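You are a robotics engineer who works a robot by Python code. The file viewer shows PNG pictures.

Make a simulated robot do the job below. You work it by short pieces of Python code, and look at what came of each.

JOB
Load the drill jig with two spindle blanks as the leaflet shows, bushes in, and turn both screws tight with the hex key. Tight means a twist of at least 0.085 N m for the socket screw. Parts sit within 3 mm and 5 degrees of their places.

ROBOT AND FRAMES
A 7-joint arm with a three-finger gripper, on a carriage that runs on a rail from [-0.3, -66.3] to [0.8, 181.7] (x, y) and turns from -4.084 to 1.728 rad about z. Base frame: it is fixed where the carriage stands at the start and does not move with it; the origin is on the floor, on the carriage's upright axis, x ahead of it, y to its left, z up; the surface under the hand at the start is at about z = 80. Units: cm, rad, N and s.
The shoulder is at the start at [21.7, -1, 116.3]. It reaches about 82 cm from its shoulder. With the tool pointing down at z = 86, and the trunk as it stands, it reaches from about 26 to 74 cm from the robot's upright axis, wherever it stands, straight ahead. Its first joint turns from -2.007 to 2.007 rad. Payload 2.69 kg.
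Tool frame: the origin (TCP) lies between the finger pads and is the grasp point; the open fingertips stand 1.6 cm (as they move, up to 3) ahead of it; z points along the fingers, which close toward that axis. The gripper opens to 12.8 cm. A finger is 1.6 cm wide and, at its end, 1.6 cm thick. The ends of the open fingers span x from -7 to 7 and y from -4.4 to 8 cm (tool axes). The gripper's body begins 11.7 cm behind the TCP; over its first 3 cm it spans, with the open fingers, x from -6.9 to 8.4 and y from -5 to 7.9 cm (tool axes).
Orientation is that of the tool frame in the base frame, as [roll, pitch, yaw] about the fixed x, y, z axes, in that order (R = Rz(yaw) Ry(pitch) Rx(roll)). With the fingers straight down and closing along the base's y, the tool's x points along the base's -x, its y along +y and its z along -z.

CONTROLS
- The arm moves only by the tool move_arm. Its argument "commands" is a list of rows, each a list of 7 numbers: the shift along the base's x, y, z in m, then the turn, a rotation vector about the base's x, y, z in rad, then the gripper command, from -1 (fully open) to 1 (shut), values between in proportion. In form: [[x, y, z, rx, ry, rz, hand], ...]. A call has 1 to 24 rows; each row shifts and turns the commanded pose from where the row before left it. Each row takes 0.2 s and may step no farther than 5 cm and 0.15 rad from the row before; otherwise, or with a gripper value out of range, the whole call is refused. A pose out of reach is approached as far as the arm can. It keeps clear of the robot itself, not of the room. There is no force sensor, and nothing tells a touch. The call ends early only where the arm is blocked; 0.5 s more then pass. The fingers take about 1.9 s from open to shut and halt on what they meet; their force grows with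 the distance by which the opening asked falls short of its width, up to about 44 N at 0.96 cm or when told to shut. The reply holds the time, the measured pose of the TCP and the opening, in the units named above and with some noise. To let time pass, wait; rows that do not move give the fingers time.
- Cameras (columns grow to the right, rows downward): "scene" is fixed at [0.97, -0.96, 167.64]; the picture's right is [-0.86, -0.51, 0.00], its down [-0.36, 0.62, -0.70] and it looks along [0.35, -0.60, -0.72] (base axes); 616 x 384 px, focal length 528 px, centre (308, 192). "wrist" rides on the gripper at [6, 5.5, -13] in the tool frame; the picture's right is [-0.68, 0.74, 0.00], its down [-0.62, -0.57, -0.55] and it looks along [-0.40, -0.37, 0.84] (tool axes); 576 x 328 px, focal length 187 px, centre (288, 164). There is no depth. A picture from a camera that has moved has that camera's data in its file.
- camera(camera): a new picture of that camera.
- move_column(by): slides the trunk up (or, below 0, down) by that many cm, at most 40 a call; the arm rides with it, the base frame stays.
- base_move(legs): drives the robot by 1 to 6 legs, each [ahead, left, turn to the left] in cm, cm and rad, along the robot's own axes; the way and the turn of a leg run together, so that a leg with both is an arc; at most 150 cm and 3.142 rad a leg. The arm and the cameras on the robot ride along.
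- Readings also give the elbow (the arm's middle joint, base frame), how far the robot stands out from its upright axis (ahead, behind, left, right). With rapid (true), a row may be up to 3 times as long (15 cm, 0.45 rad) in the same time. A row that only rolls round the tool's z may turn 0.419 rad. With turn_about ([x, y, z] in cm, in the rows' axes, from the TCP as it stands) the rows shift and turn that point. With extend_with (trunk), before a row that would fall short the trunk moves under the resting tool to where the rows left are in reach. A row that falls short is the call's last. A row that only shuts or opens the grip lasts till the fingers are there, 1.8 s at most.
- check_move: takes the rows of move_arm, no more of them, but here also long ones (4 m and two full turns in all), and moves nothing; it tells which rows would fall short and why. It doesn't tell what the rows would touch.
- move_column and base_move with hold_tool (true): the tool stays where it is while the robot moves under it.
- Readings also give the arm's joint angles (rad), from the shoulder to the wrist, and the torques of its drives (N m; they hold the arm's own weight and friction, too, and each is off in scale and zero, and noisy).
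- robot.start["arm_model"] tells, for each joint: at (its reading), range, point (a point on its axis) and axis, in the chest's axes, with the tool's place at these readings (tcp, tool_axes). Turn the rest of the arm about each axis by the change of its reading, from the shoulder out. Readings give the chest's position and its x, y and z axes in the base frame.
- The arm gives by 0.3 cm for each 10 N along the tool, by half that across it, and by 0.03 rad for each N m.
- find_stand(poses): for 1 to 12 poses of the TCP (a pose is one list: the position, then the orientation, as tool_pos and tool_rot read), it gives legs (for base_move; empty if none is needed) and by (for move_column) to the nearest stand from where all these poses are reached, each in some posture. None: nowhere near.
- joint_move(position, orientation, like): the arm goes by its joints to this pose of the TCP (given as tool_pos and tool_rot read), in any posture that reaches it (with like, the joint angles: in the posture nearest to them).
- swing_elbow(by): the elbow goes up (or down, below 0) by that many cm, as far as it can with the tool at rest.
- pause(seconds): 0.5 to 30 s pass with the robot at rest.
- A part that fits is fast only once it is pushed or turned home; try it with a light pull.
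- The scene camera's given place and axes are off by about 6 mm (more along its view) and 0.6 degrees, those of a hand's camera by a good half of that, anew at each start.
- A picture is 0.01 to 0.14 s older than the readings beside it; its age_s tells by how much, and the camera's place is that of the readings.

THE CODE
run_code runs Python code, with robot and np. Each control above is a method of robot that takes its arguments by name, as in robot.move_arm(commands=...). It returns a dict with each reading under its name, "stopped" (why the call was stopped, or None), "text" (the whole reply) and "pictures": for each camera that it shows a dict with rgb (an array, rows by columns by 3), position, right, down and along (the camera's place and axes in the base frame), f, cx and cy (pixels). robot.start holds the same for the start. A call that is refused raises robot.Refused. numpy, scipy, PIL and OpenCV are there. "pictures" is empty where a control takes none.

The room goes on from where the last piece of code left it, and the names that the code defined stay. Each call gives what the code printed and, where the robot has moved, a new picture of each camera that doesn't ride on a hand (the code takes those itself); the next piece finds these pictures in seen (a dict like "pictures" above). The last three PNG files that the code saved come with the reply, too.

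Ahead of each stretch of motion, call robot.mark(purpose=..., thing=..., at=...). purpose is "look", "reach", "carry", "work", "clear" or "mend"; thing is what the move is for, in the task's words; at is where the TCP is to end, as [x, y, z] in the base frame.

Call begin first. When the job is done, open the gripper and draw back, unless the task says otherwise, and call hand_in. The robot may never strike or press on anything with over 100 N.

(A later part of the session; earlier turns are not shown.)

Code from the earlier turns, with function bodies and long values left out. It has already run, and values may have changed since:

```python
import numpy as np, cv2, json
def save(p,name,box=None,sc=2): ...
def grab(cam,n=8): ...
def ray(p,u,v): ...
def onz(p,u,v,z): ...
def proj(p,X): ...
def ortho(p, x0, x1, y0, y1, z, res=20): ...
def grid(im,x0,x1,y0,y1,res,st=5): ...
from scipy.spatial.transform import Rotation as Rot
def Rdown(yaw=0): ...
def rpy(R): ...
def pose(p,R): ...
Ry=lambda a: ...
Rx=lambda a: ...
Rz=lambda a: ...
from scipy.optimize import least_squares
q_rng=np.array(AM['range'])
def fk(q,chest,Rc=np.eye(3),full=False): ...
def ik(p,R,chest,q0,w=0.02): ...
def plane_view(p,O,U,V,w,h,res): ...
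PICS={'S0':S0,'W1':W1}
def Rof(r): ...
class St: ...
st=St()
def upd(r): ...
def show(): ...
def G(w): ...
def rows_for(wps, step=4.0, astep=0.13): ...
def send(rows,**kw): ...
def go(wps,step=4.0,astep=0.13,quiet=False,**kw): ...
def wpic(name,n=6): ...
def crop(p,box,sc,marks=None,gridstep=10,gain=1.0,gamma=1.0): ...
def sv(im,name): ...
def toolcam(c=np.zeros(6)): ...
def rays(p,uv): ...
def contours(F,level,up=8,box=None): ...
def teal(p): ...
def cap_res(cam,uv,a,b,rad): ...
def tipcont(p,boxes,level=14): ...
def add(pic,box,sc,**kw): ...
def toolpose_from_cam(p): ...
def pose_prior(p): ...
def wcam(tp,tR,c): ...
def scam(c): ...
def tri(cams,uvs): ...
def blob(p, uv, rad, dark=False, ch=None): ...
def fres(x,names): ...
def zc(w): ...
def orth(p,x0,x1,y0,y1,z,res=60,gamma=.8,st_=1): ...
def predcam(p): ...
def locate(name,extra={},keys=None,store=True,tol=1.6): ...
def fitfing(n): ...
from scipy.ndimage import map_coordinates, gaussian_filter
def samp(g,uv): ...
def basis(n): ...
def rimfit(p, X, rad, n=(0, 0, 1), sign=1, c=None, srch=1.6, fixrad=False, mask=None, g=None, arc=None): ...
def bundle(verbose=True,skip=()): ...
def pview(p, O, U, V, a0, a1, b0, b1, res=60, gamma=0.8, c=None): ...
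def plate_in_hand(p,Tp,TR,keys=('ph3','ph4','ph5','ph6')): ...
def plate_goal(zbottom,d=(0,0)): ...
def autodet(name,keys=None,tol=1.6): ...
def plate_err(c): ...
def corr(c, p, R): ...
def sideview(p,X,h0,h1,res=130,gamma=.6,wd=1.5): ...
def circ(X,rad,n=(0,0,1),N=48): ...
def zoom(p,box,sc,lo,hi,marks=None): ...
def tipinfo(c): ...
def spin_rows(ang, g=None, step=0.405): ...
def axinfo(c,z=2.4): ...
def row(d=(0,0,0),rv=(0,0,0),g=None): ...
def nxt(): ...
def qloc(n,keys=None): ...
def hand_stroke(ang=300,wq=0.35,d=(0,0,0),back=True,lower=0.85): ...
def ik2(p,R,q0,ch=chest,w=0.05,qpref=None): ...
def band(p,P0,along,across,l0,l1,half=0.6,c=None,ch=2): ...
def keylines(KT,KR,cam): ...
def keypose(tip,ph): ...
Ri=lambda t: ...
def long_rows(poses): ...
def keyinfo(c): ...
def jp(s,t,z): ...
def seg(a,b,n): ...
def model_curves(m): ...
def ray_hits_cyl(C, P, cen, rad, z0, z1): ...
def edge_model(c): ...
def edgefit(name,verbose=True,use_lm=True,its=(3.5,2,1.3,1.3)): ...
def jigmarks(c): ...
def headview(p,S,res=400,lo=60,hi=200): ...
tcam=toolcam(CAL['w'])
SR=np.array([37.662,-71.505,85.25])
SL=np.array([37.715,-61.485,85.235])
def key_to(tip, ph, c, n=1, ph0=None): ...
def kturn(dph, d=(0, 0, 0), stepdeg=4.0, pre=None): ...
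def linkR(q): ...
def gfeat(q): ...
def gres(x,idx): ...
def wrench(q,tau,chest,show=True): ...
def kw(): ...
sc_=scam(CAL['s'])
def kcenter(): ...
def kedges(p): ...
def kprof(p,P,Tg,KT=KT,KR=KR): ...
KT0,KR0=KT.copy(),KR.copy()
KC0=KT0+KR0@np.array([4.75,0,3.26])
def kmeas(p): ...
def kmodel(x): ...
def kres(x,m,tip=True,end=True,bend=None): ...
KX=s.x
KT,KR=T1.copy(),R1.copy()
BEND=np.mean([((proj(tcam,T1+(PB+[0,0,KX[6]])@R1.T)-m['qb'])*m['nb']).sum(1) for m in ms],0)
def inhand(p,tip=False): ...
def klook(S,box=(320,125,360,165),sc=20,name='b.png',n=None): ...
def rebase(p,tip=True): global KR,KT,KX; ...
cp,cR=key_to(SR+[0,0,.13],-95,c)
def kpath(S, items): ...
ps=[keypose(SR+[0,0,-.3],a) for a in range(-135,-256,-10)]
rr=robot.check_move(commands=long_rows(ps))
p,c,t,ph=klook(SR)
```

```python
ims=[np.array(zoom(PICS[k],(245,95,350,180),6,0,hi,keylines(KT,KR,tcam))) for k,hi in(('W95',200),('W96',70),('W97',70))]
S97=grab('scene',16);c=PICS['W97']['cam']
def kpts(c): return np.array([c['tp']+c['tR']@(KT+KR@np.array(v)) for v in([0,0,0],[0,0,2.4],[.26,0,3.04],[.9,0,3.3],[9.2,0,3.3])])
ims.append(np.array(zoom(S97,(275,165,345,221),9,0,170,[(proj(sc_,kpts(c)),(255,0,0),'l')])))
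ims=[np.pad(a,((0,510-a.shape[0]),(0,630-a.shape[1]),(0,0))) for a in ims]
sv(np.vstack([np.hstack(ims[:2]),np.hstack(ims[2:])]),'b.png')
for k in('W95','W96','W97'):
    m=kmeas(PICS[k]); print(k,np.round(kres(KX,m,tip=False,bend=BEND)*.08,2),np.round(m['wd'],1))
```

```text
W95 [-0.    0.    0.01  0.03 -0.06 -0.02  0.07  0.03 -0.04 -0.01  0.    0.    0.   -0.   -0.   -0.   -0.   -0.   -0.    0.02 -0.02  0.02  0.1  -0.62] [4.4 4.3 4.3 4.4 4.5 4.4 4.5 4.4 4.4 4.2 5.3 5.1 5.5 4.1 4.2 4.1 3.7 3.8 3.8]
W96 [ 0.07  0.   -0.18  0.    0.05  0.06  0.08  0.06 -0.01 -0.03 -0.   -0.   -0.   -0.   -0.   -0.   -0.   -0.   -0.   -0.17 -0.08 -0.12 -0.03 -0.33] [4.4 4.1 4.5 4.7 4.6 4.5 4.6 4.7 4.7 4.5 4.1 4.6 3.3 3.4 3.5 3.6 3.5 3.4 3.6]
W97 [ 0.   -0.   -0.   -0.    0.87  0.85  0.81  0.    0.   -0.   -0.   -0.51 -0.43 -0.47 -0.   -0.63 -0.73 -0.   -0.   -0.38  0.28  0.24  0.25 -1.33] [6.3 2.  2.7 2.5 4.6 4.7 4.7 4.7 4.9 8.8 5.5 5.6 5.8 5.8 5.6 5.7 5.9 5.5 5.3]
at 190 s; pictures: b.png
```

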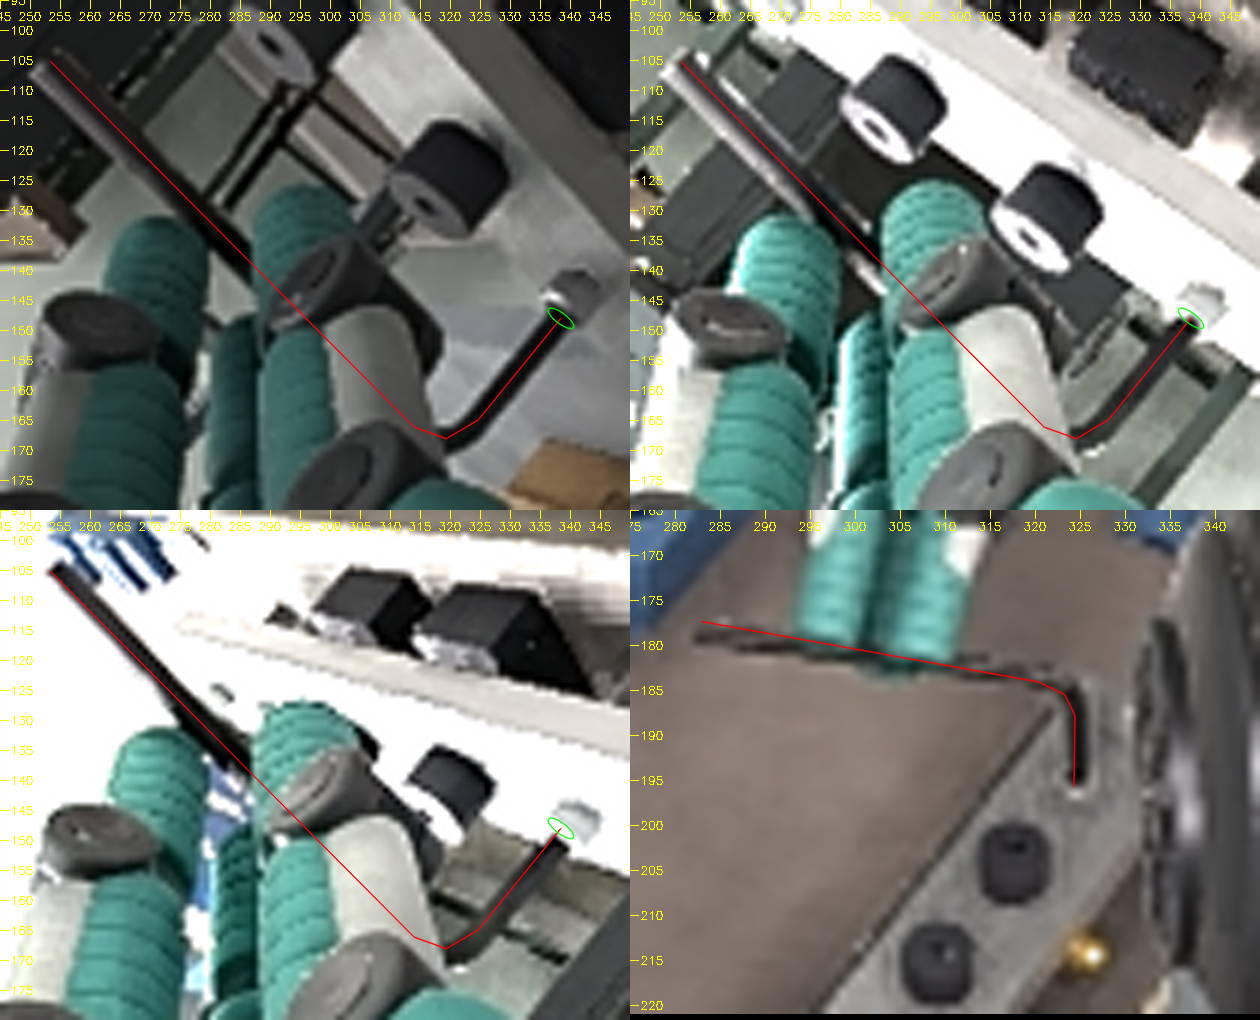

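```python
for k in('W92','W93','W94','W95','W96','W97'):
    p=PICS[k];tp0,tR0=pose_prior(p);c=p['cam']
    print(k,'read-cmd',tp0-p['cp'],'edge-cmd',c['tp']-p['cp'],'rot',np.round(Rot.from_matrix(tR0@p['cR'].T).as_rotvec()*1e3,1),'tipread-cmd',tp0+tR0@KT-p['cp']-p['cR']@KT,'chest',p['chest'])
print(st.r['text'])
def fingshift(k,ref='W87'):
    out=[]
    for box in((286,120,306,134),(258,126,282,143),(278,143,290,175),(290,132,318,156),(250,142,272,156)):
        a=teal(PICS[ref]);b=teal(PICS[k]);x0,y0,x1,y1=box;Y,X=np.mgrid[y0:y1,x0:x1].astype(float)
        fa=(np.clip(a/PICS[ref]['rgbf'].mean(2).clip(8),0,.25));fb=(np.clip(b/PICS[k]['rgbf'].mean(2).clip(8),0,.25));fa=gaussian_filter(fa,.7);fb=gaussian_filter(fb,.7)
        s=least_squares(lambda d:(map_coordinates(fb,[Y+d[1],X+d[0]],order=1)-fa[y0:y1,x0:x1]).ravel(),[0.01,0.01]);out.append(np.round(s.x,1).tolist())
    return out
for k in('W88','W92','W93','W94','W95','W96','W97'): print(k,fingshift(k))
sv(np.hstack([np.array(zoom(PICS[k],(240,90,355,200),5,0,160,keylines(KT,KR,tcam))) for k in('W95','W97')]),'b.png')
```

```text
W92 read-cmd [-0.084  0.052  0.011] edge-cmd [-0.072  0.072  0.107] rot [-5.7 -5.8  2.4] tipread-cmd [-0.044  0.026  0.042] chest [ -0.28 -51.99 108.31]
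W93 read-cmd [0.005 0.223 0.026] edge-cmd [-0.059  0.148  0.148] rot [-9.6  7.2 -1.1] tipread-cmd [-0.034  0.181  0.089] chest [ -0.35 -51.98 108.25]
W94 read-cmd [-0.08  -0.049 -0.155] edge-cmd [-0.106 -0.05  -0.046] rot [0.4 1.9 0.6] tipread-cmd [-0.087 -0.048 -0.153] chest [ -0.25 -51.99 108.25]
W95 read-cmd [-0.019 -0.088 -0.152] edge-cmd [-0.097 -0.075 -0.061] rot [-6.7 -1.1  1.5] tipread-cmd [-0.006 -0.125 -0.124] chest [ -0.23 -52.01 108.25]
W96 read-cmd [ 0.054  0.01  -0.029] edge-cmd [-0.058  0.057  0.043] rot [-4.7  5.2 -2.4] tipread-cmd [ 0.022 -0.002  0.007] chest [ -0.25 -51.98 108.25]
W97 read-cmd [0.048 0.15  0.004] edge-cmd [-0.016  0.164  0.076] rot [ 5.2  8.2 -6.9] tipread-cmd [0.014 0.211 0.049] chest [ -0.38 -51.96 108.83]
time_s: 189.5
tool_pos: [42.85, -72.05, 89.85]
tool_rot: [-2.101, -0.008, 0.243]
grip_width: 1.21
joint angles: [0.168, 0.806, 1.239, 0.96, -0.672, 2.515, 0.869]
joint torques: [0.99, 0.32, -13.57, -3.28, -0.24, -0.26, -0.24]
elbow: [36.93, -78.34, 114.78]
joints allow a turn about the tool's z of: [2.269, -4.189]
trunk travel left (down, up): [-69.9, 29.1]
robot x, y, heading: [0.13, -51.94, -0.004]
stands out: [55.2, 21.9, 254.7, 49.4]
chest position: [-0.38, -51.96, 108.83]
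chest axes: [[1.0, -0.0048, 0.0006], [0.0048, 1.0, -0.0004], [-0.0006, 0.0004, 1.0]]
W88 [[0.1, -0.0], [-0.0, -0.0], [0.0, 0.1], [-0.0, -0.1], [0.0, 0.1]]
W92 [[0.2, 0.5], [-0.8, 1.5], [0.1, 0.4], [-0.1, 0.0], [-0.2, -0.1]]
W93 [[0.4, -0.4], [0.0, 0.6], [-0.1, 0.2], [0.0, 0.0], [-0.2, -0.2]]
W94 [[0.5, -0.8], [-0.5, 0.8], [-0.0, -0.4], [-0.2, 0.2], [-0.2, -0.1]]
W95 [[0.6, -0.9], [-0.4, 0.7], [-0.0, -0.4], [-0.1, 0.1], [-0.3, -0.1]]
W96 [[0.5, -2.4], [-0.9, 0.1], [0.8, -2.9], [0.4, -0.5], [-0.4, 0.0]]
W97 [[0.6, 0.6], [0.0, 0.6], [0.2, -0.6], [0.1, -0.6], [0.2, -0.3]]
at 190 s; pictures: b.png
```

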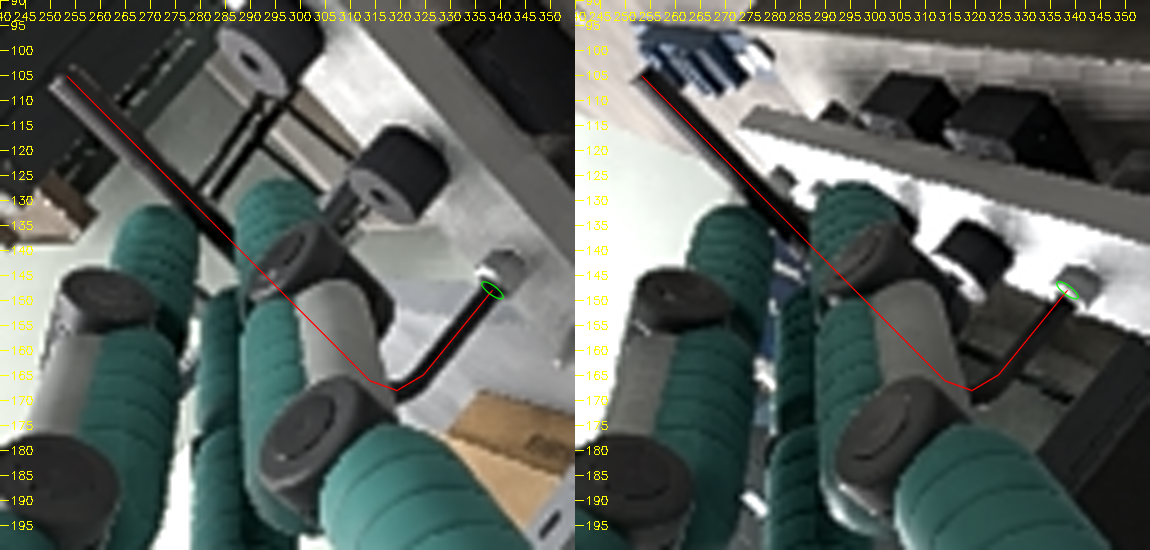

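```python
def scene_key(Sx,S,ph0,zl=None,show=False):
    # direction of the long arm from the scene picture, as a line through the free stretches
    g=Sx['rgbf'].mean(2); z=(S[2]-.2+3.3) if zl is None else zl; u=np.array([-np.cos(np.radians(ph0)),-np.sin(np.radians(ph0)),0]); v=np.cross([0,0,1],u)
    out=[]
    for l0,l1 in((.9,2.3),(7.0,8.9)):
        ls=np.linspace(l0,l1,20); ts=np.linspace(-1.1,1.1,221); X=np.array([S[0],S[1],z])+ls[:,None,None]*u+ts[None,:,None]*v
        uv=proj(sc_,X); pr=map_coordinates(g,[uv[...,1]-.5,uv[...,0]-.5],order=3).mean(0); d=np.gradient(pr); i=d[:150].argmin(); j=i+20+d[i+20:i+120].argmax()
        out.append(((l0+l1)/2,(ts[i]+ts[j])/2,ts[j]-ts[i]))
    a=np.degrees((out[1][1]-out[0][1])/(out[1][0]-out[0][0]))
    print('    scene: phi %.2f'%(ph0+a),'far only %.2f'%(ph0+np.degrees(out[1][1]/out[1][0])),np.round(out,3).tolist()); return ph0+a
scene_key(S97,SR,-165)
kpath(SR,[((.01,0,-.27),-169,2)])
p,c,t,ph=klook(SR);kw();S98=grab('scene',12);scene_key(S98,SR,-169)
print('read-cmd',pose_prior(p)[0]-p['cp'])
sv(zoom(S98,(275,160,345,216),12,0,170,[(proj(sc_,kpts(c)),(255,0,0),'l')]),'a.png')
```

```text
scene: phi -162.70 far only -161.07 [[1.6, 0.29, 0.36], [7.95, 0.545, 0.77]]
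W98 tip-S [ 0.115 -0.067 -0.158] (depth -0.128 lat -0.038) cmd-S [ 0.01  0.   -0.27] read-S [ 0.145 -0.171 -0.286] 
    lean [0.005 0.013] phi -166.55 rot-cmd [ 2.8  5.1 -4.1] inhand tip [ 0.051 -0.274  0.009] rot [-16.   4.  47.] w 1.21 q [ 0.136  0.881  1.234  0.965 -0.635  2.494  0.904]
    force on key [1.3 1.1 0.8] Mz -0.279 +- [0.41 0.62 0.72 0.12] res [ 0.62 -0.38  0.11 -0.02 -0.7  -0.71 -0.14]
    scene: phi -165.08 far only -165.54 [[1.6, 0.045, 0.77], [7.95, 0.48, 0.74]]
read-cmd [ 0.055  0.054 -0.054]
at 190 s; pictures: scene, b.png, a.png
```

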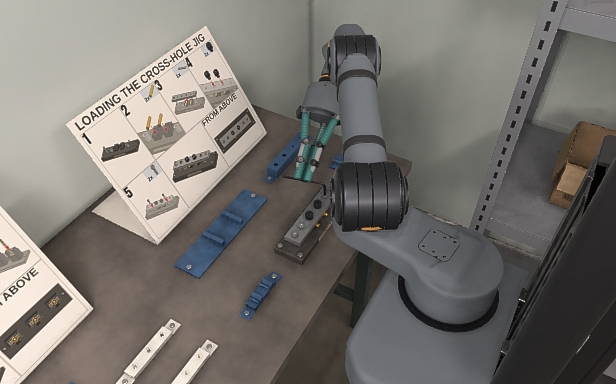

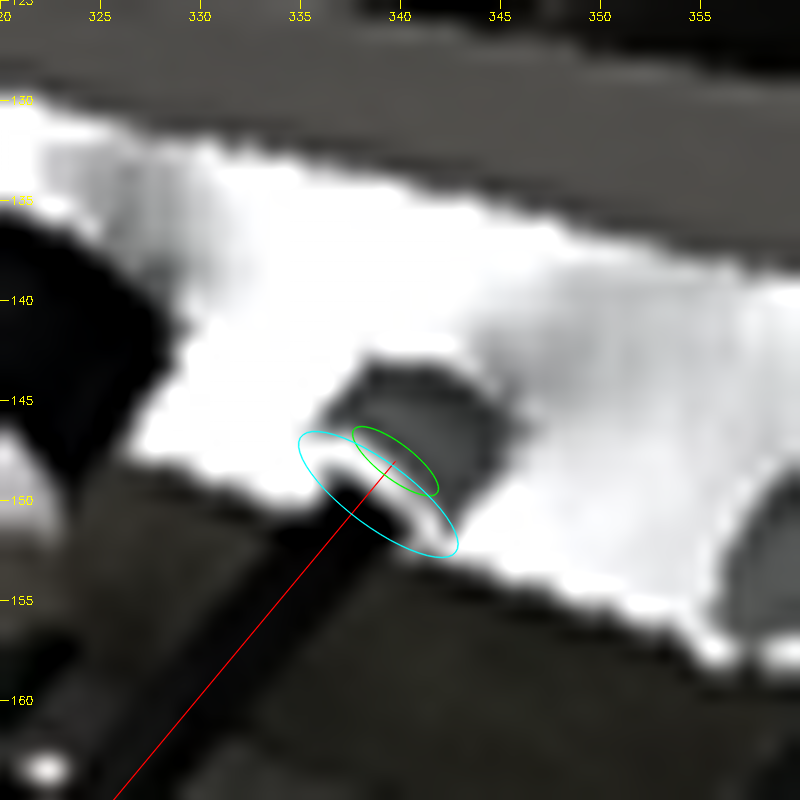

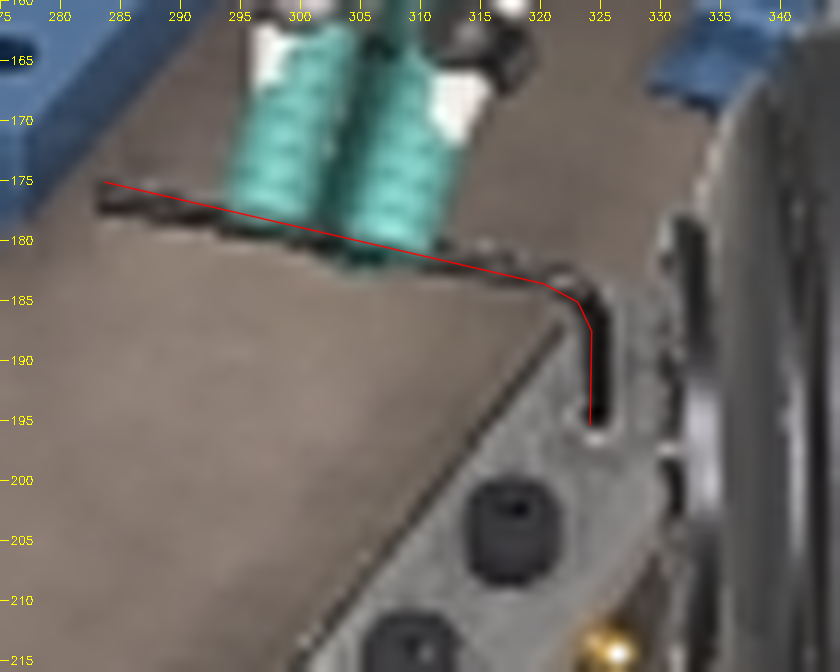

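```python
def headprof(k,S):
    p=PICS[k];c=p['cam'];v=c['position']-S;az=np.arctan2(v[1],v[0]);g=p['rgbf'].mean(2);zs=np.arange(84.35,85.45,.01)
    pr=np.mean([map_coordinates(g,(proj(c,np.c_[np.full_like(zs,S[0]+.5*np.cos(az+a)),np.full_like(zs,S[1]+.5*np.sin(az+a)),zs])-.5).T[::-1],order=3) for a in np.linspace(-.6,.6,9)],0)
    return zs,pr
def unwrap(k,S):
    p=PICS[k];c=p['cam'];v=c['position']-S;v[2]=0;v/=np.linalg.norm(v);u=np.cross([0,0,1],v);zs=np.arange(85.6,84.2,-.005);us=np.arange(-.7,.7,.005)
    X=np.array([S[0],S[1],0])+.5*v+us[None,:,None]*u+zs[:,None,None]*np.array([0,0,1.]);uv=proj(c,X).astype(np.float32)
    im=cv2.remap(p['rgbf'].astype(np.float32),uv[...,0]-.5,uv[...,1]-.5,cv2.INTER_CUBIC);im=(255*np.clip(im/200,0,1)**.8).astype(np.uint8)
    for z in(84.565,85.165,85.265): y=int((85.6-z)/.005);im[y,:40]=(255,0,0);im[y,-40:]=(255,0,0);im[y,135:145]=(255,0,0)
    cv2.putText(im,k,(2,14),0,.5,(255,255,0));return im
for k in('W86','W87'): edgefit(k,verbose=False)
sv(np.vstack([np.hstack([unwrap(k,SL) for k in('W86','W87','W90','W91')]),np.hstack([unwrap(k,SL) for k in('W92','W94','W96','W98')]),np.hstack([unwrap(k,SR) for k in('W87','W90','W92','W94')]),np.hstack([unwrap(k,SR) for k in('W95','W96','W97','W98')])]),'a.png')
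```

```text
at 190 s; pictures: a.png
```

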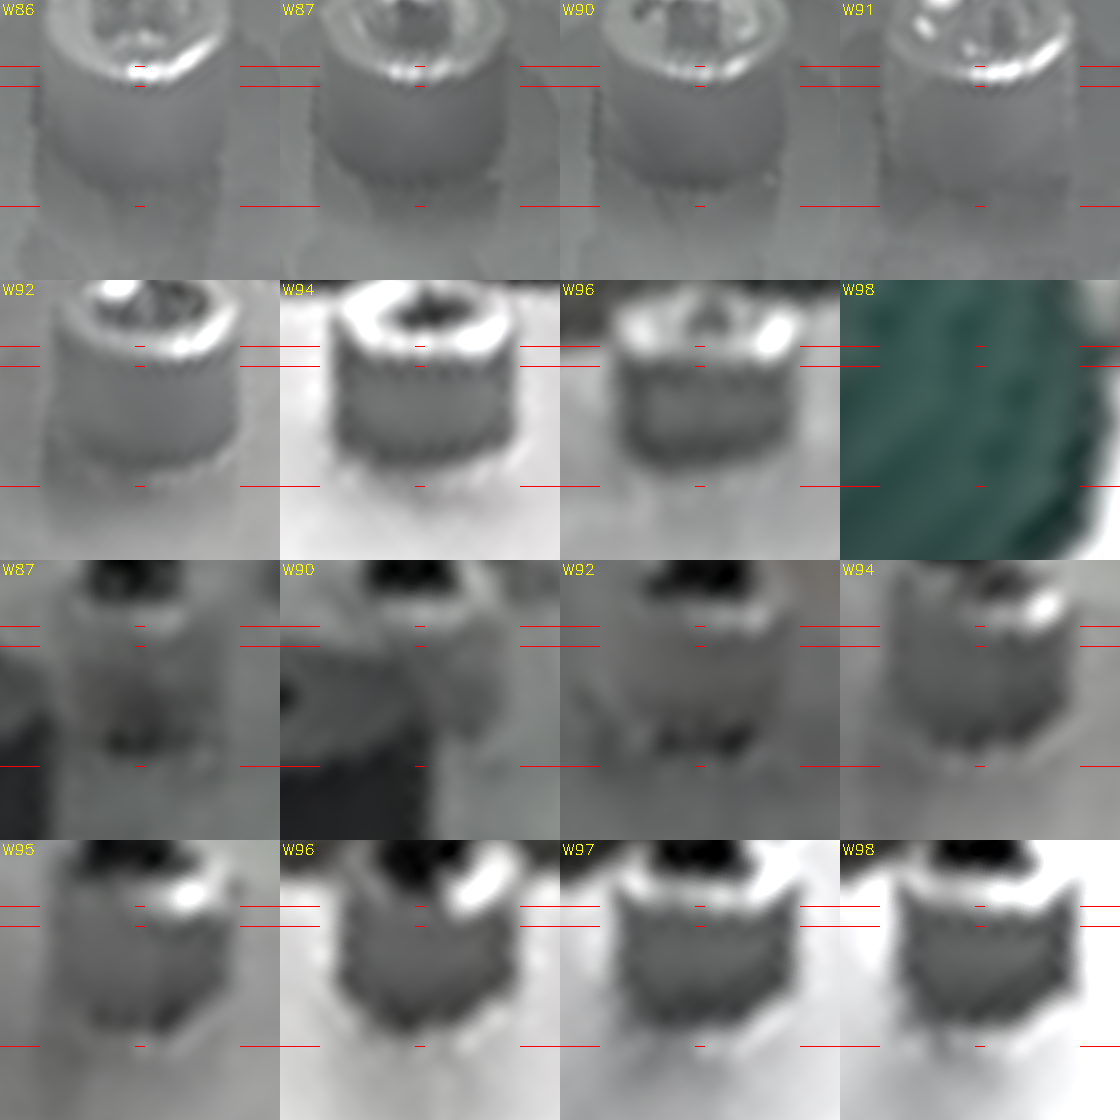

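```python
def setkey(rot_key,tip_shift_key):
    global KT,KR,KX
    Rn=Rot.from_rotvec(KR@np.array(rot_key)).as_matrix()@KR; Tn=KT+KR@np.array(tip_shift_key)
    KX=KX.copy(); KX[3:6]=Rot.from_matrix(Rn@KR0.T).as_rotvec(); KX[:3]=Tn+Rn@np.array([4.75,0,3.26+KX[6]])-KC0; KT,KR=kmodel(KX); print('key',KT,np.round(KX,3))
setkey([-.008,.006,.045],[0.0,-.21,.02])
for k in('W97','W98'):
    p=PICS[k];c=p['cam'];tp0,tR0=pose_prior(p);print(k,c['tp']+c['tR']@KT-SR,tp0+tR0@KT-SR,np.round(kres(KX,kmeas(p),tip=False,bend=BEND)*.08,1))
ps=[keypose(SR+[0,0,-.25],a) for a in range(-175,-340,-10)]
rr=robot.check_move(commands=long_rows(ps)); print(rr['text'])
```

```text
key [-4.862  3.25   3.871] [-0.06  -0.007 -0.045  0.043 -0.059 -0.008  0.038 -0.018]
W97 [ 0.013  0.02  -0.181] [ 0.077  0.007 -0.252] [-0.  -0.  -0.  -0.  -0.1 -0.1 -0.1 -0.  -0.  -0.  -0.  -0.6 -0.5 -0.6 -0.  -0.7 -0.8 -0.  -0.  -0.3 -0.1 -0.1 -0.  -1.5]
W98 [ 0.053 -0.013 -0.147] [ 0.083 -0.117 -0.275] [ 0.  -0.  -0.  -0.1 -0.1 -0.1 -0.  -0.  -0.2 -0.  -0.  -0.  -0.  -0.  -0.  -0.  -0.  -0.  -0.  -0.3 -0.8 -0.1 -0.1 -0.4]
would fall short: row 13, 14, 15, 16, 17 (row 13: joint 2, 4 at its end (1 is at the shoulder); short by 0.7 cm and 0.087 rad; another posture of the arm reaches the last pose; with extend_with the robot looks for a place from which the rows are in reach)
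at 190 s; pictures: scene
```

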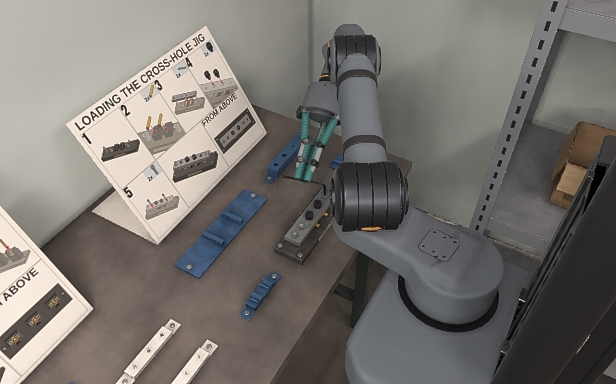

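```python
kpath(SR,[((0,-.04,-.22),-182,3),((0,0,-.24),-260,13)])
p,c,t,ph=klook(SR);kw();print('read-cmd',pose_prior(p)[0]-p['cp'])
sv(zoom(p,(240,90,355,190),9,0,160,keylines(KT,KR,tcam)),'a.png')
```

```text
W99 tip-S [ 0.437 -0.028 -0.281] (depth 0.321 lat -0.298) cmd-S [-0.   -0.   -0.24] read-S [ 0.339  0.045 -0.339] 
    lean [ 0.001 -0.012] phi 96.10 rot-cmd [ 7.9  0.8 -2.7] inhand tip [ 0.036  0.35  -0.027] rot [  1.   2. -65.] w 1.21 q [-0.515  2.278  0.873  1.922  0.71   1.388  1.52 ]
    force on key [ 1.5 -0.2  1.6] Mz -0.015 +- [0.68 0.41 0.59 0.11] res [ 0.08  0.92  0.31  0.79 -0.38 -0.67 -0.2 ]
read-cmd [-0.022 -0.014 -0.11 ]
at 194 s; pictures: scene, b.png, a.png
```

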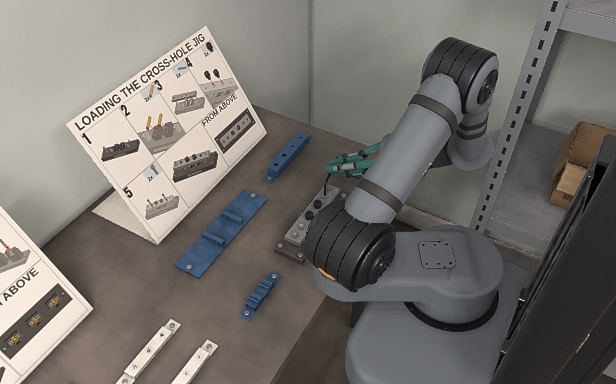

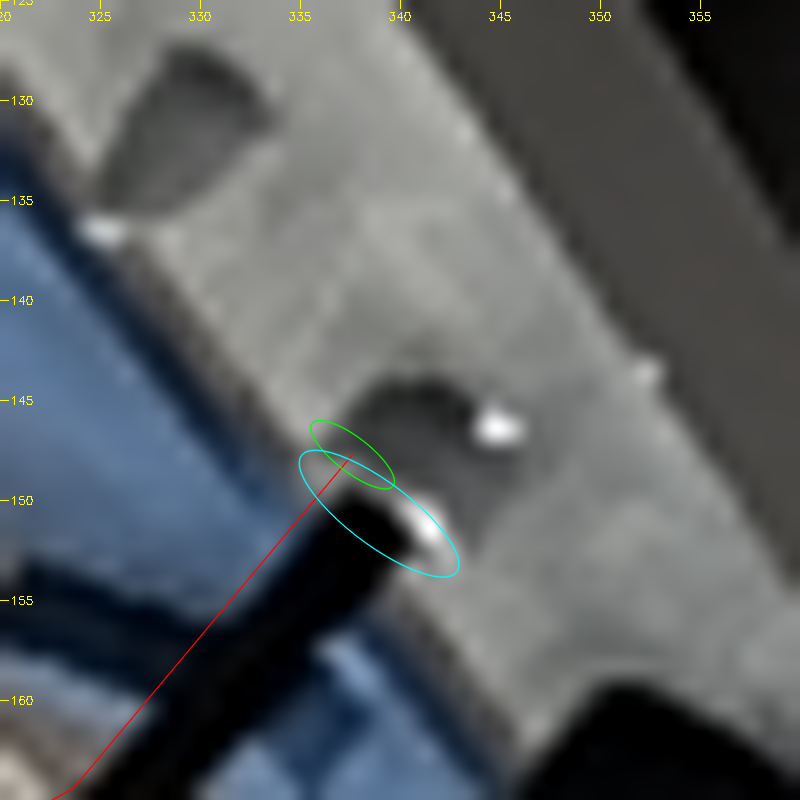

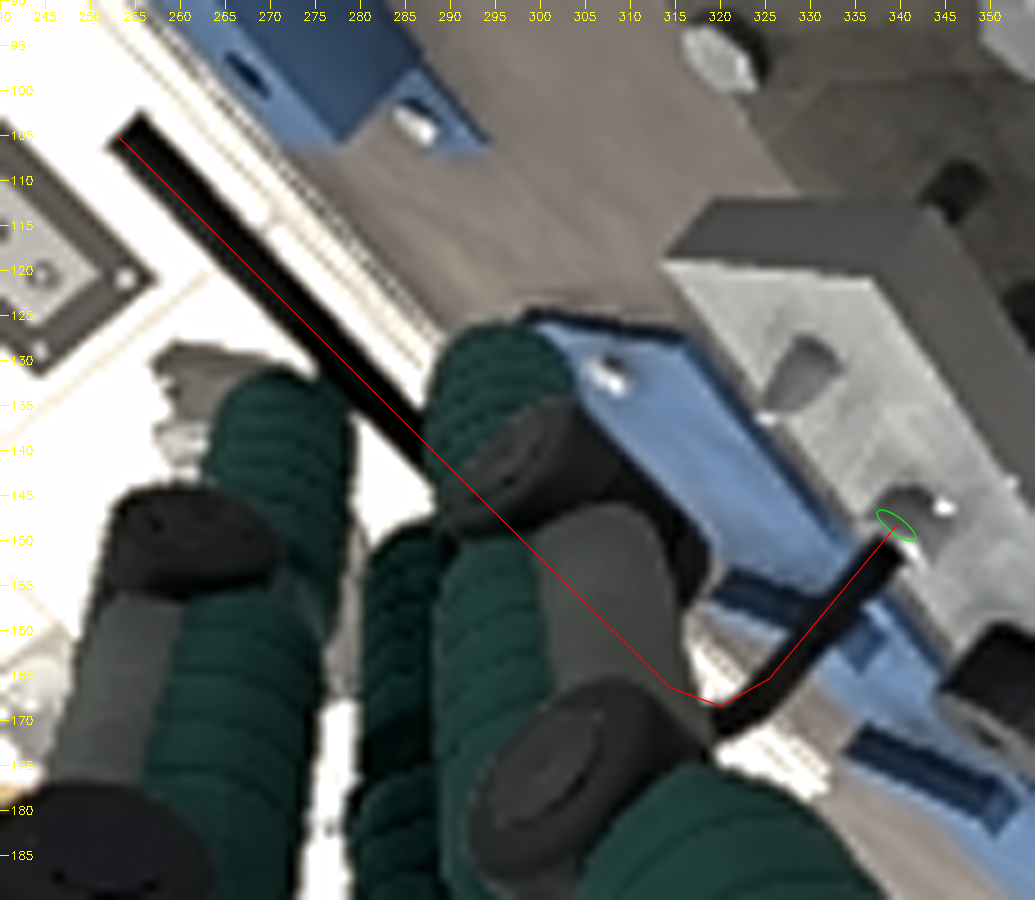

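```python
hs=np.arange(.55,2.35,.15); ls=np.arange(6.4,8.95,.2); aa=np.radians([22,30,38,46])
def kstations(Lz):
    P=np.r_[np.c_[0*hs,0*hs,hs],np.c_[.9-.9*np.cos(aa),0*aa,Lz-.9+.9*np.sin(aa)],np.c_[ls,0*ls,0*ls+Lz]]
    Tg=np.r_[np.tile([0,0,1.],(len(hs),1)),np.c_[np.sin(aa),0*aa,np.cos(aa)],np.tile([1,0,0.],(len(ls),1))]
    return P,Tg
KLZ=3.26+KX[6]; KP2,KT2=kstations(KLZ)
def kmeas2(p,Tk,Rk):
    g=p['rgbf'].mean(2); X=Tk+KP2@Rk.T; uv=proj(tcam,X); tg=proj(tcam,X+.01*KT2@Rk.T)-uv; tg/=np.linalg.norm(tg,axis=1)[:,None]; n=np.c_[-tg[:,1],tg[:,0]]
    ts=np.linspace(-6,6,601); pr=np.mean([map_coordinates(g,(uv[:,None]+ts[None,:,None]*n[:,None]+o*tg[:,None]-.5).transpose(2,0,1)[::-1],order=3) for o in np.linspace(-.7,.7,5)],0)
    d=np.gradient(pr,ts,axis=1); hw=np.where(KP2[:,0]>2,2.96,2.2); E=np.full((len(X),2),np.nan)
    for i in range(len(X)):
        for j,sg_ in enumerate((-1,1)):
            w=np.where(np.abs(ts-sg_*hw[i])<1.45)[0]; k=w[(sg_*d[i,w]).argmax()]
            inner=pr[i,np.clip(k-sg_*60,0,600)]; outer=pr[i,np.clip(k+sg_*60,0,600)]
            if w[0]<k<w[-1] and inner<32 and outer-inner>14 and outer<250: E[i,j]=ts[k]
    return dict(uv=uv,n=n,E=E)
def kres2(x,m):
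    T_,R=kmodel(x); o=((proj(tcam,T_+KP2@R.T)-m['uv'])*m['n']).sum(1); return (m['E']-o[:,None])
KXF=KX.copy(); KXF[:6]=[-0.016,-0.002,-0.077,0.057,-0.002,0.001]
EREF=np.nanmean([kres2(KXF,kmeas2(PICS[k],*kmodel(KXF))) for k in('W86','W87')],0); print(np.round(EREF.T,2))
def inhand(p,tip=None,S=None,c=None,verbose=False):
    d=np.zeros(6); pr=np.array([.05,.015,.03,.012,.035,.015])
    for it in range(2):
        m=kmeas2(p,*kmodel(KX+np.r_[d,0,0]))
        def f(d):
            x=KX+np.r_[d,0,0]; r=np.nan_to_num((kres2(x,m)-EREF)/.2).ravel(); ex=[]
            if S is not None: ex=(c['tp']+c['tR']@kmodel(x)[0]-S)[:2]/.04
            return np.r_[r,d/pr,ex]
        s=least_squares(f,d,x_scale=pr,loss='soft_l1'); d=s.x
    if verbose: print(np.round((kres2(KX+np.r_[d,0,0],m)-EREF).T,1))
    return kmodel(KX+np.r_[d,0,0])+(d,)
for k in('W97','W98','W99'):
    c=PICS[k]['cam']; Tk,Rk,d=inhand(PICS[k],verbose=True); print(k,c['tp']+c['tR']@Tk-SR,np.round(d,3))
    Tk,Rk,d=inhand(PICS[k],S=SR,c=c); print('  held',c['tp']+c['tR']@Tk-SR,np.round(d,3),KR.T@(Tk-KT))
r=klook(SR,n='W99')
```

```text
[[-2.24 -2.26 -2.23 -2.19 -2.17 -2.19 -2.23 -2.21 -2.21 -2.31 -2.28 -2.23 -2.33 -2.4  -2.56 -2.54 -2.68 -2.9  -2.94 -2.94 -2.99 -3.01 -3.   -2.98 -2.97 -2.99 -3.01 -2.99 -2.98]
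 [ 2.13  2.21  2.24  2.18  2.2   2.2   2.23  2.22  2.14  2.18  2.19  2.21  2.02  2.09  2.25  2.39  2.76  2.8   2.92  2.86  2.99  3.01  3.01  3.01  2.97  3.01  3.01  3.05  3.08]]
[[ nan  nan  nan  nan  nan  nan -0.1 -0.1 -0.1 -0.1  nan -0.2 -0.1 -0.1  0.2  0.2  0.   0.2  nan  nan  nan  nan  nan  nan  nan  nan  nan  nan  nan]
 [ 0.   0.   0.   0.1  0.1  nan  0.   0.2  0.2  0.2  nan  nan  0.1 -0.2 -0.5  nan  0.   0.1 -0.   0.1 -0.  -0.1 -0.  -0.   0.   0.2  0.1 -0.3 -0.2]]
W97 [-0.035  0.07  -0.162] [-0.007  0.013  0.014  0.006  0.003  0.011]
  held [ 0.001  0.028 -0.144] [ 0.026  0.013  0.01   0.004 -0.006  0.009] [-0.01   0.011  0.037]
[[-0.1 -0.1 -0.1 -0.1  nan -0.1  nan -0.3 -0.1  0.   0.  -0.1  0.1 -0.1  0.3  0.4 -0.1  0.1  nan  nan  nan  nan  nan  nan  nan  nan  nan  nan  nan]
 [ 0.8  0.1  0.1  0.1  0.2  0.2  nan  nan  nan  nan  0.2  0.2  nan -0.4 -0.4 -0.4  0.1  0.1  0.   0.1  0.  -0.  -0.   0.   nan  nan  nan  nan -0.2]]
W98 [-0.001  0.038 -0.095] [-0.003  0.002  0.003  0.005  0.002  0.015]
  held [ 0.012  0.02  -0.09 ] [ 0.008  0.002  0.002  0.004 -0.001  0.014] [-0.032  0.042  0.057]
[[-0.   0.1  0.3 -1.1 -0.6 -0.4 -0.  -0.   0.1  0.1 -0.  -0.1  0.  -0.1 -0.2 -0.2 -0.1  0.2  0.2  0.2  0.3  0.3  0.2  0.1  0.1  0.   0.1  0.  -0.1]
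 [ 0.2  0.1 -0.   0.1  0.9  nan  nan -0.2  0.1  0.1 -0.   0.   0.2  0.1 -0.1 -0.2  0.1  0.1 -0.1 -0.1 -0.2 -0.2 -0.3 -0.2  0.  -0.1 -0.1 -0.2 -0.2]]
W99 [ 0.078  0.091 -0.078] [-0.037 -0.009 -0.019  0.011 -0.018  0.028]
  held [ 0.009  0.039 -0.057] [ 0.014 -0.007 -0.026  0.012 -0.033  0.024] [-0.105 -0.06   0.196]
W99 tip-S [ 0.078  0.091 -0.078] (depth 0.118 lat 0.019) cmd-S [-0.   -0.   -0.24] read-S [-0.019  0.164 -0.136] 
    lean [-0.005 -0.042] phi 99.98 rot-cmd [ 7.9  0.8 -2.7] inhand tip [-0.144  0.017  0.175] rot [12. 33.  2.] w 1.21 q [-0.515  2.278  0.873  1.922  0.71   1.388  1.52 ]
at 194 s; pictures: b.png
```

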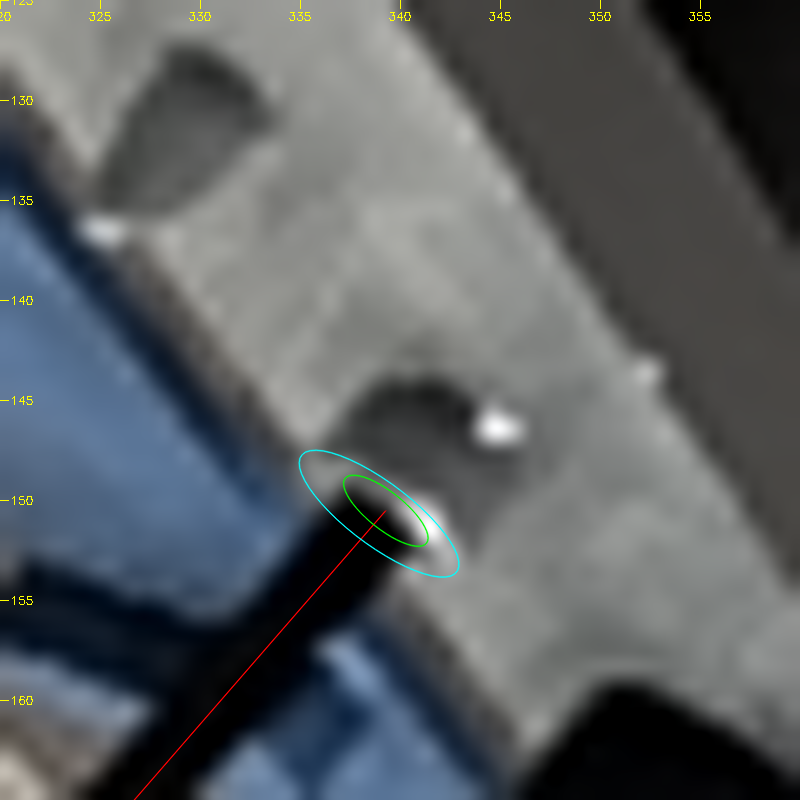

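```python
n=nxt();p=wpic(n,40);c=edgefit(n);print(n)
sv(np.vstack([np.hstack([unwrap(k,SR) for k in('W92','W94','W97',n)]),np.hstack([unwrap(k,SL) for k in('W92','W94','W96',n)])]),'a.png')
S99=grab('scene',30);Tk,Rk,d=inhand(p,S=SR,c=c,verbose=True);print(c['tp']+c['tR']@Tk-SR,np.round(d,3))
def kpts(c,Tk=None,Rk=None):
    Tk=KT if Tk is None else Tk;Rk=KR if Rk is None else Rk
    return np.array([c['tp']+c['tR']@(Tk+Rk@np.array(v)) for v in([0,0,0],[0,0,2.4],[.26,0,3.04],[.9,0,3.3],[9.2,0,3.3])])
sv(zoom(S99,(300,150,360,210),15,0,170,[(proj(sc_,kpts(c,Tk,Rk)),(255,0,0),'l')]),'b.png')
sv(zoom(p,(0,0,576,328),2,0,230),'c.png')
```

```text
W100 tp [ 36.612 -76.526  89.811] d [ 0.1   -0.071  0.058] [ 0.   0.3 -0.2] tp-cmd [ 0.078 -0.086 -0.053] {'boLfar': (13, 0.07), 'boLfoot': (16, 0.26), 'boLnear': (15, -0.2), 'boRfar': (11, 0.06), 'boRfoot': (16, 0.26), 'boRnear': (15, -0.32), 'pB': (18, -0.13), 'pF': (50, -0.06), 'pL': (9, -0.13), 'pR': (16, 0.03)}
W100
[[-0.   0.1  0.3 -1.2 -0.6 -0.4 -0.   0.   0.1  0.1 -0.  -0.1  0.  -0.1 -0.2 -0.2 -0.   0.2  0.2  0.2  0.3  0.2  0.2  0.1  0.1  0.   0.1  0.  -0.1]
 [ 0.2  0.1 -0.   0.1  0.8  nan  nan -0.2  0.1  0.1 -0.   0.   0.2  0.1 -0.1 -0.2  0.1  0.1 -0.1 -0.1 -0.2 -0.2 -0.3 -0.2  0.  -0.  -0.1 -0.2 -0.2]]
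[ 0.009  0.04  -0.057] [ 0.015 -0.007 -0.026  0.012 -0.033  0.024]
at 194 s; pictures: a.png, b.png, c.png
```

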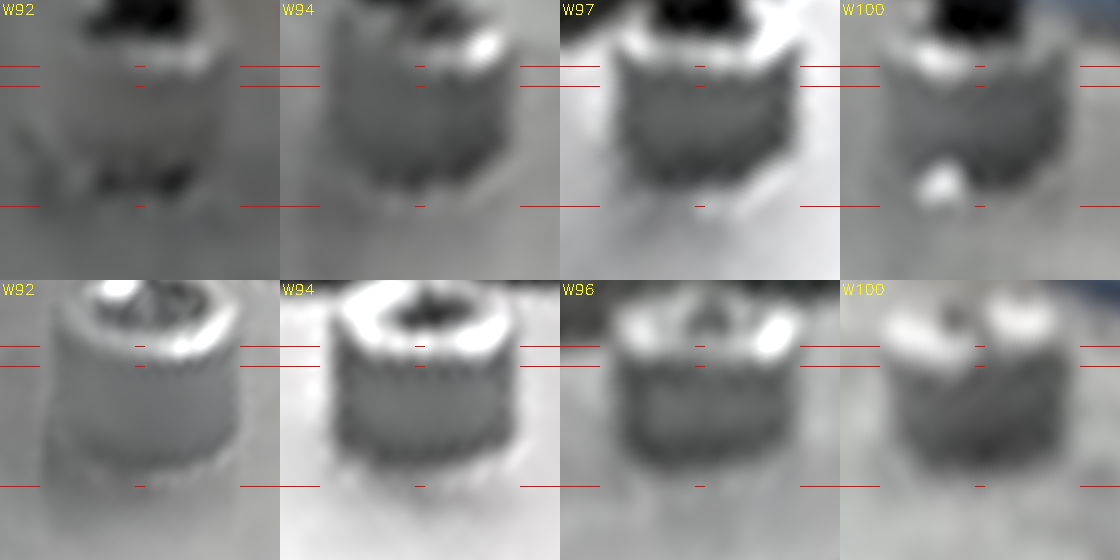

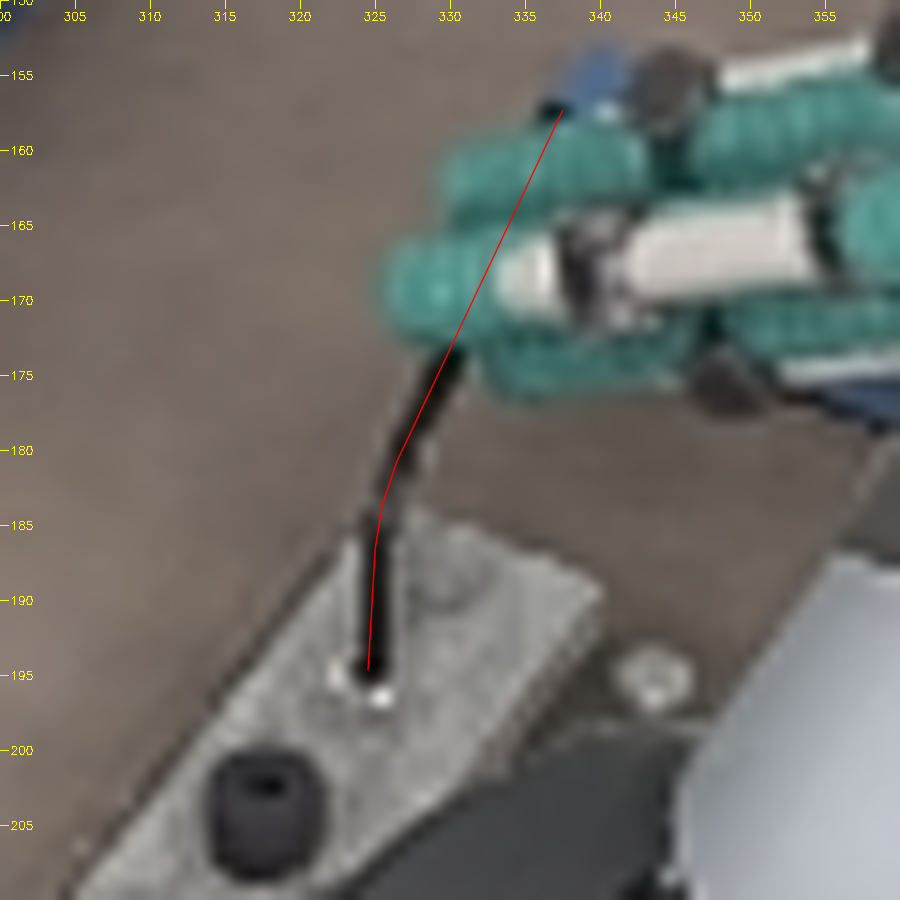

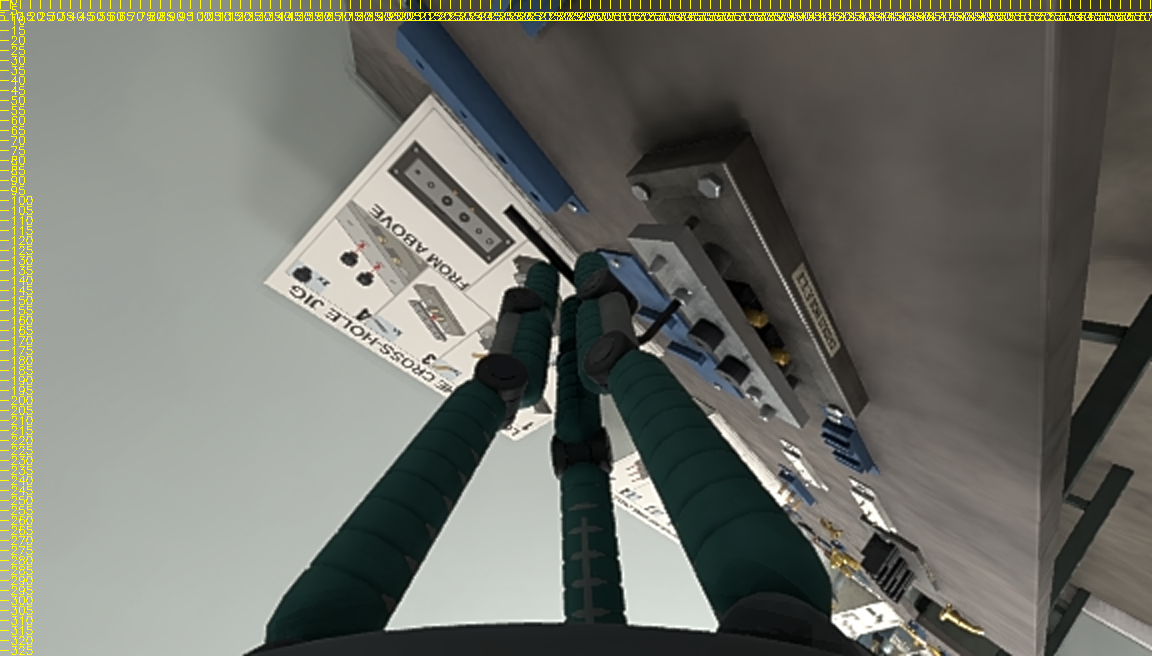

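```python
def rebase(p,S=None):
    global KT,KR,KX
    Tk,Rk,dx=inhand(p,S=S,c=p['cam']); KX=KX+np.r_[dx,0,0]; KT,KR=kmodel(KX); print('rebased',KT,np.round(KX,3))
rebase(PICS['W100'],SR)
def kpath(S,items):
    t0=st.cp+st.cR@KT; R0=st.cR; wps=[]; Rw=R0@KR; ph0=np.degrees(np.arctan2(-Rw[1,0],-Rw[0,0])); ph0=(ph0-45)%360-315
    for off,ph,n in items:
        t1=np.array(S)+off; E=Rot.from_matrix(R0@keypose(t1,ph0)[1].T).as_rotvec() if True else None
        Ek=keypose(t1,ph0)[1].T@E
        for i in range(1,n+1):
            a=i/n; R=keypose(t1,ph0+(ph-ph0)*a)[1]@Rot.from_rotvec(Ek*(1-a)).as_matrix(); wps.append((t0+(t1-t0)*a-R@KT,R,None))
        t0,R0,ph0=t1,R,ph
    return go(wps,4,0.1499,quiet=True)
go([(st.cp+[0,0,.55],None,None,2)],quiet=True) if False else None
t_=st.cp+st.cR@KT-SR; print(t_)
robot.mark(purpose='work',thing='second screw, with the hex key',at=[float(v) for v in keypose(SR+[0,0,.25],-17)[0]])
kpath(SR,[((t_[0]*.7,t_[1]*.7,.5),-260,2),((0,0,.8),-236,3),((0,0,.8),-50,22),((0,0,.28),-15,5)])
p,c,t,ph=klook(SR);kw()
sv(np.vstack([np.hstack([unwrap(k,SR) for k in('W87','W88','W90',list(PICS)[-1])]),np.hstack([unwrap(k,SL) for k in('W87','W88','W90',list(PICS)[-1])])]),'a.png')
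```

```text
rebased [-4.959  3.113  3.712] [-0.044 -0.014 -0.072  0.055 -0.092  0.016  0.038 -0.018]
[-0.079  0.092 -0.044]
W101 tip-S [-0.065 -0.121  0.276] (depth 0.103 lat -0.091) cmd-S [-0.    0.    0.28] read-S [-0.069 -0.025  0.118] 
    lean [ 0.004 -0.003] phi -15.09 rot-cmd [ 3.8 -4.  -1.7] inhand tip [ 0.004  0.01  -0.04 ] rot [ 3. -7.  0.] w 1.21 q [-0.042 -0.208  0.658  2.58  -1.318  1.141  1.292]
    force on key [ 0.8  0.1 -0.3] Mz -0.133 +- [0.44 0.8  0.66 0.11] res [-0.13  0.34 -0.07  0.76  0.06  0.1  -0.05]
at 202 s; pictures: scene, b.png, a.png
```

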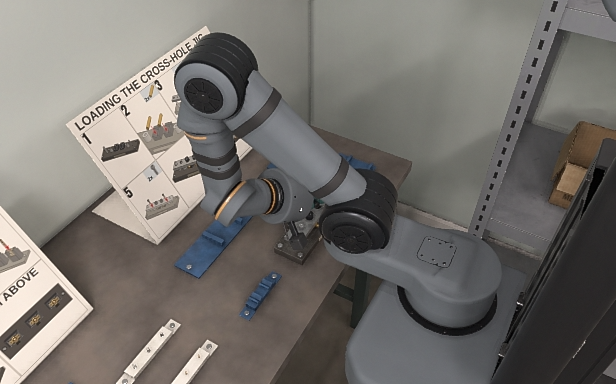

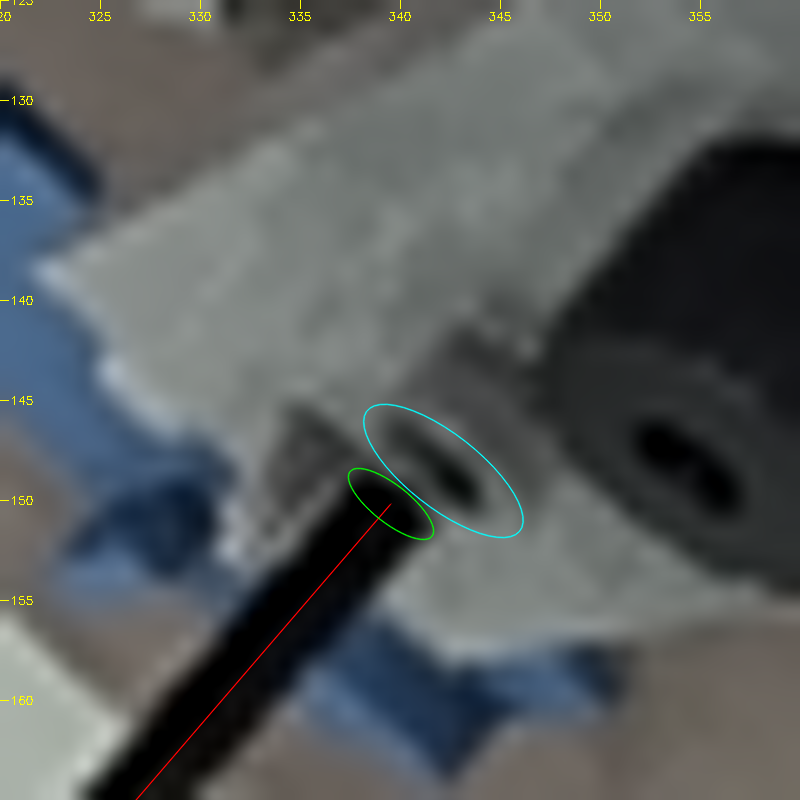

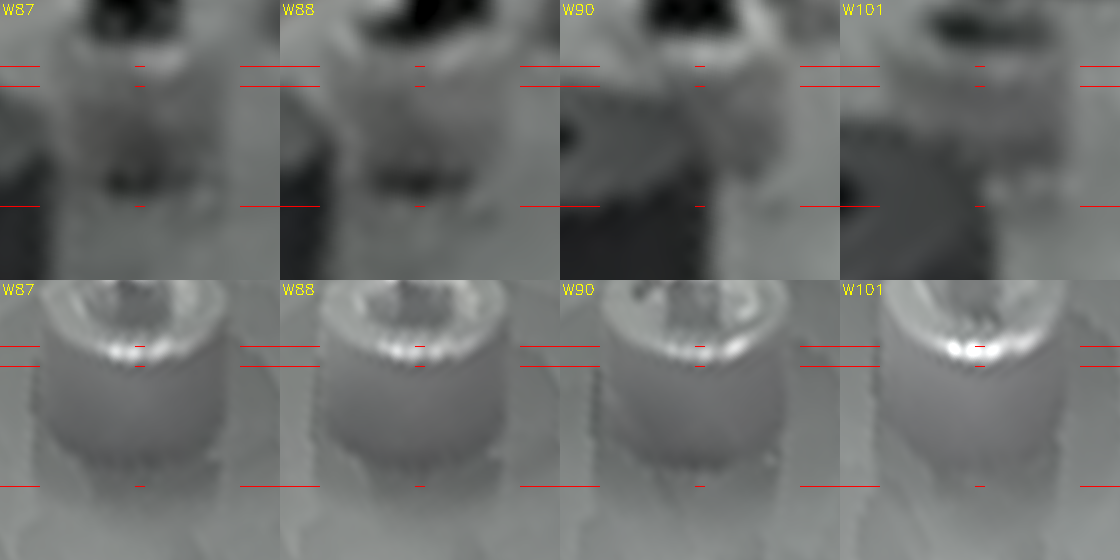

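```python
def kphi(c):
    Rw=c['tR']@KR; return (np.degrees(np.arctan2(-Rw[1,0],-Rw[0,0]))-45)%360-315
phs=kphi(PICS['W100']['cam']);print(phs)
rebase(PICS['W101'])
ph=phs+240+3
kpath(SR,[((.06,.09,.12),ph,2),((.05,.06,-.22),ph,2)])
p,c,t,ph_=klook(SR);kw()
```

```text
-259.14446958839795
rebased [-4.958  3.142  3.741] [-0.064 -0.009 -0.069  0.058 -0.088  0.01   0.038 -0.018]
W102 tip-S [ 0.017 -0.012 -0.052] (depth 0.015 lat 0.013) cmd-S [ 0.05  0.06 -0.22] read-S [ 0.155  0.017 -0.135] 
    lean [-0.016  0.007] phi -16.26 rot-cmd [-4.3 -9.3 -1. ] inhand tip [-0.028  0.009  0.032] rot [ 1.  7. -1.] w 1.21 q [ 0.161 -0.546  0.684  2.512 -1.154  1.164  1.253]
    force on key [ 0.4 -1.5  1.7] Mz -0.104 +- [0.44 0.77 0.65 0.11] res [-0.46 -0.31 -0.06 -0.08  0.03 -0.61 -0.18]
at 203 s; pictures: scene, b.png
```

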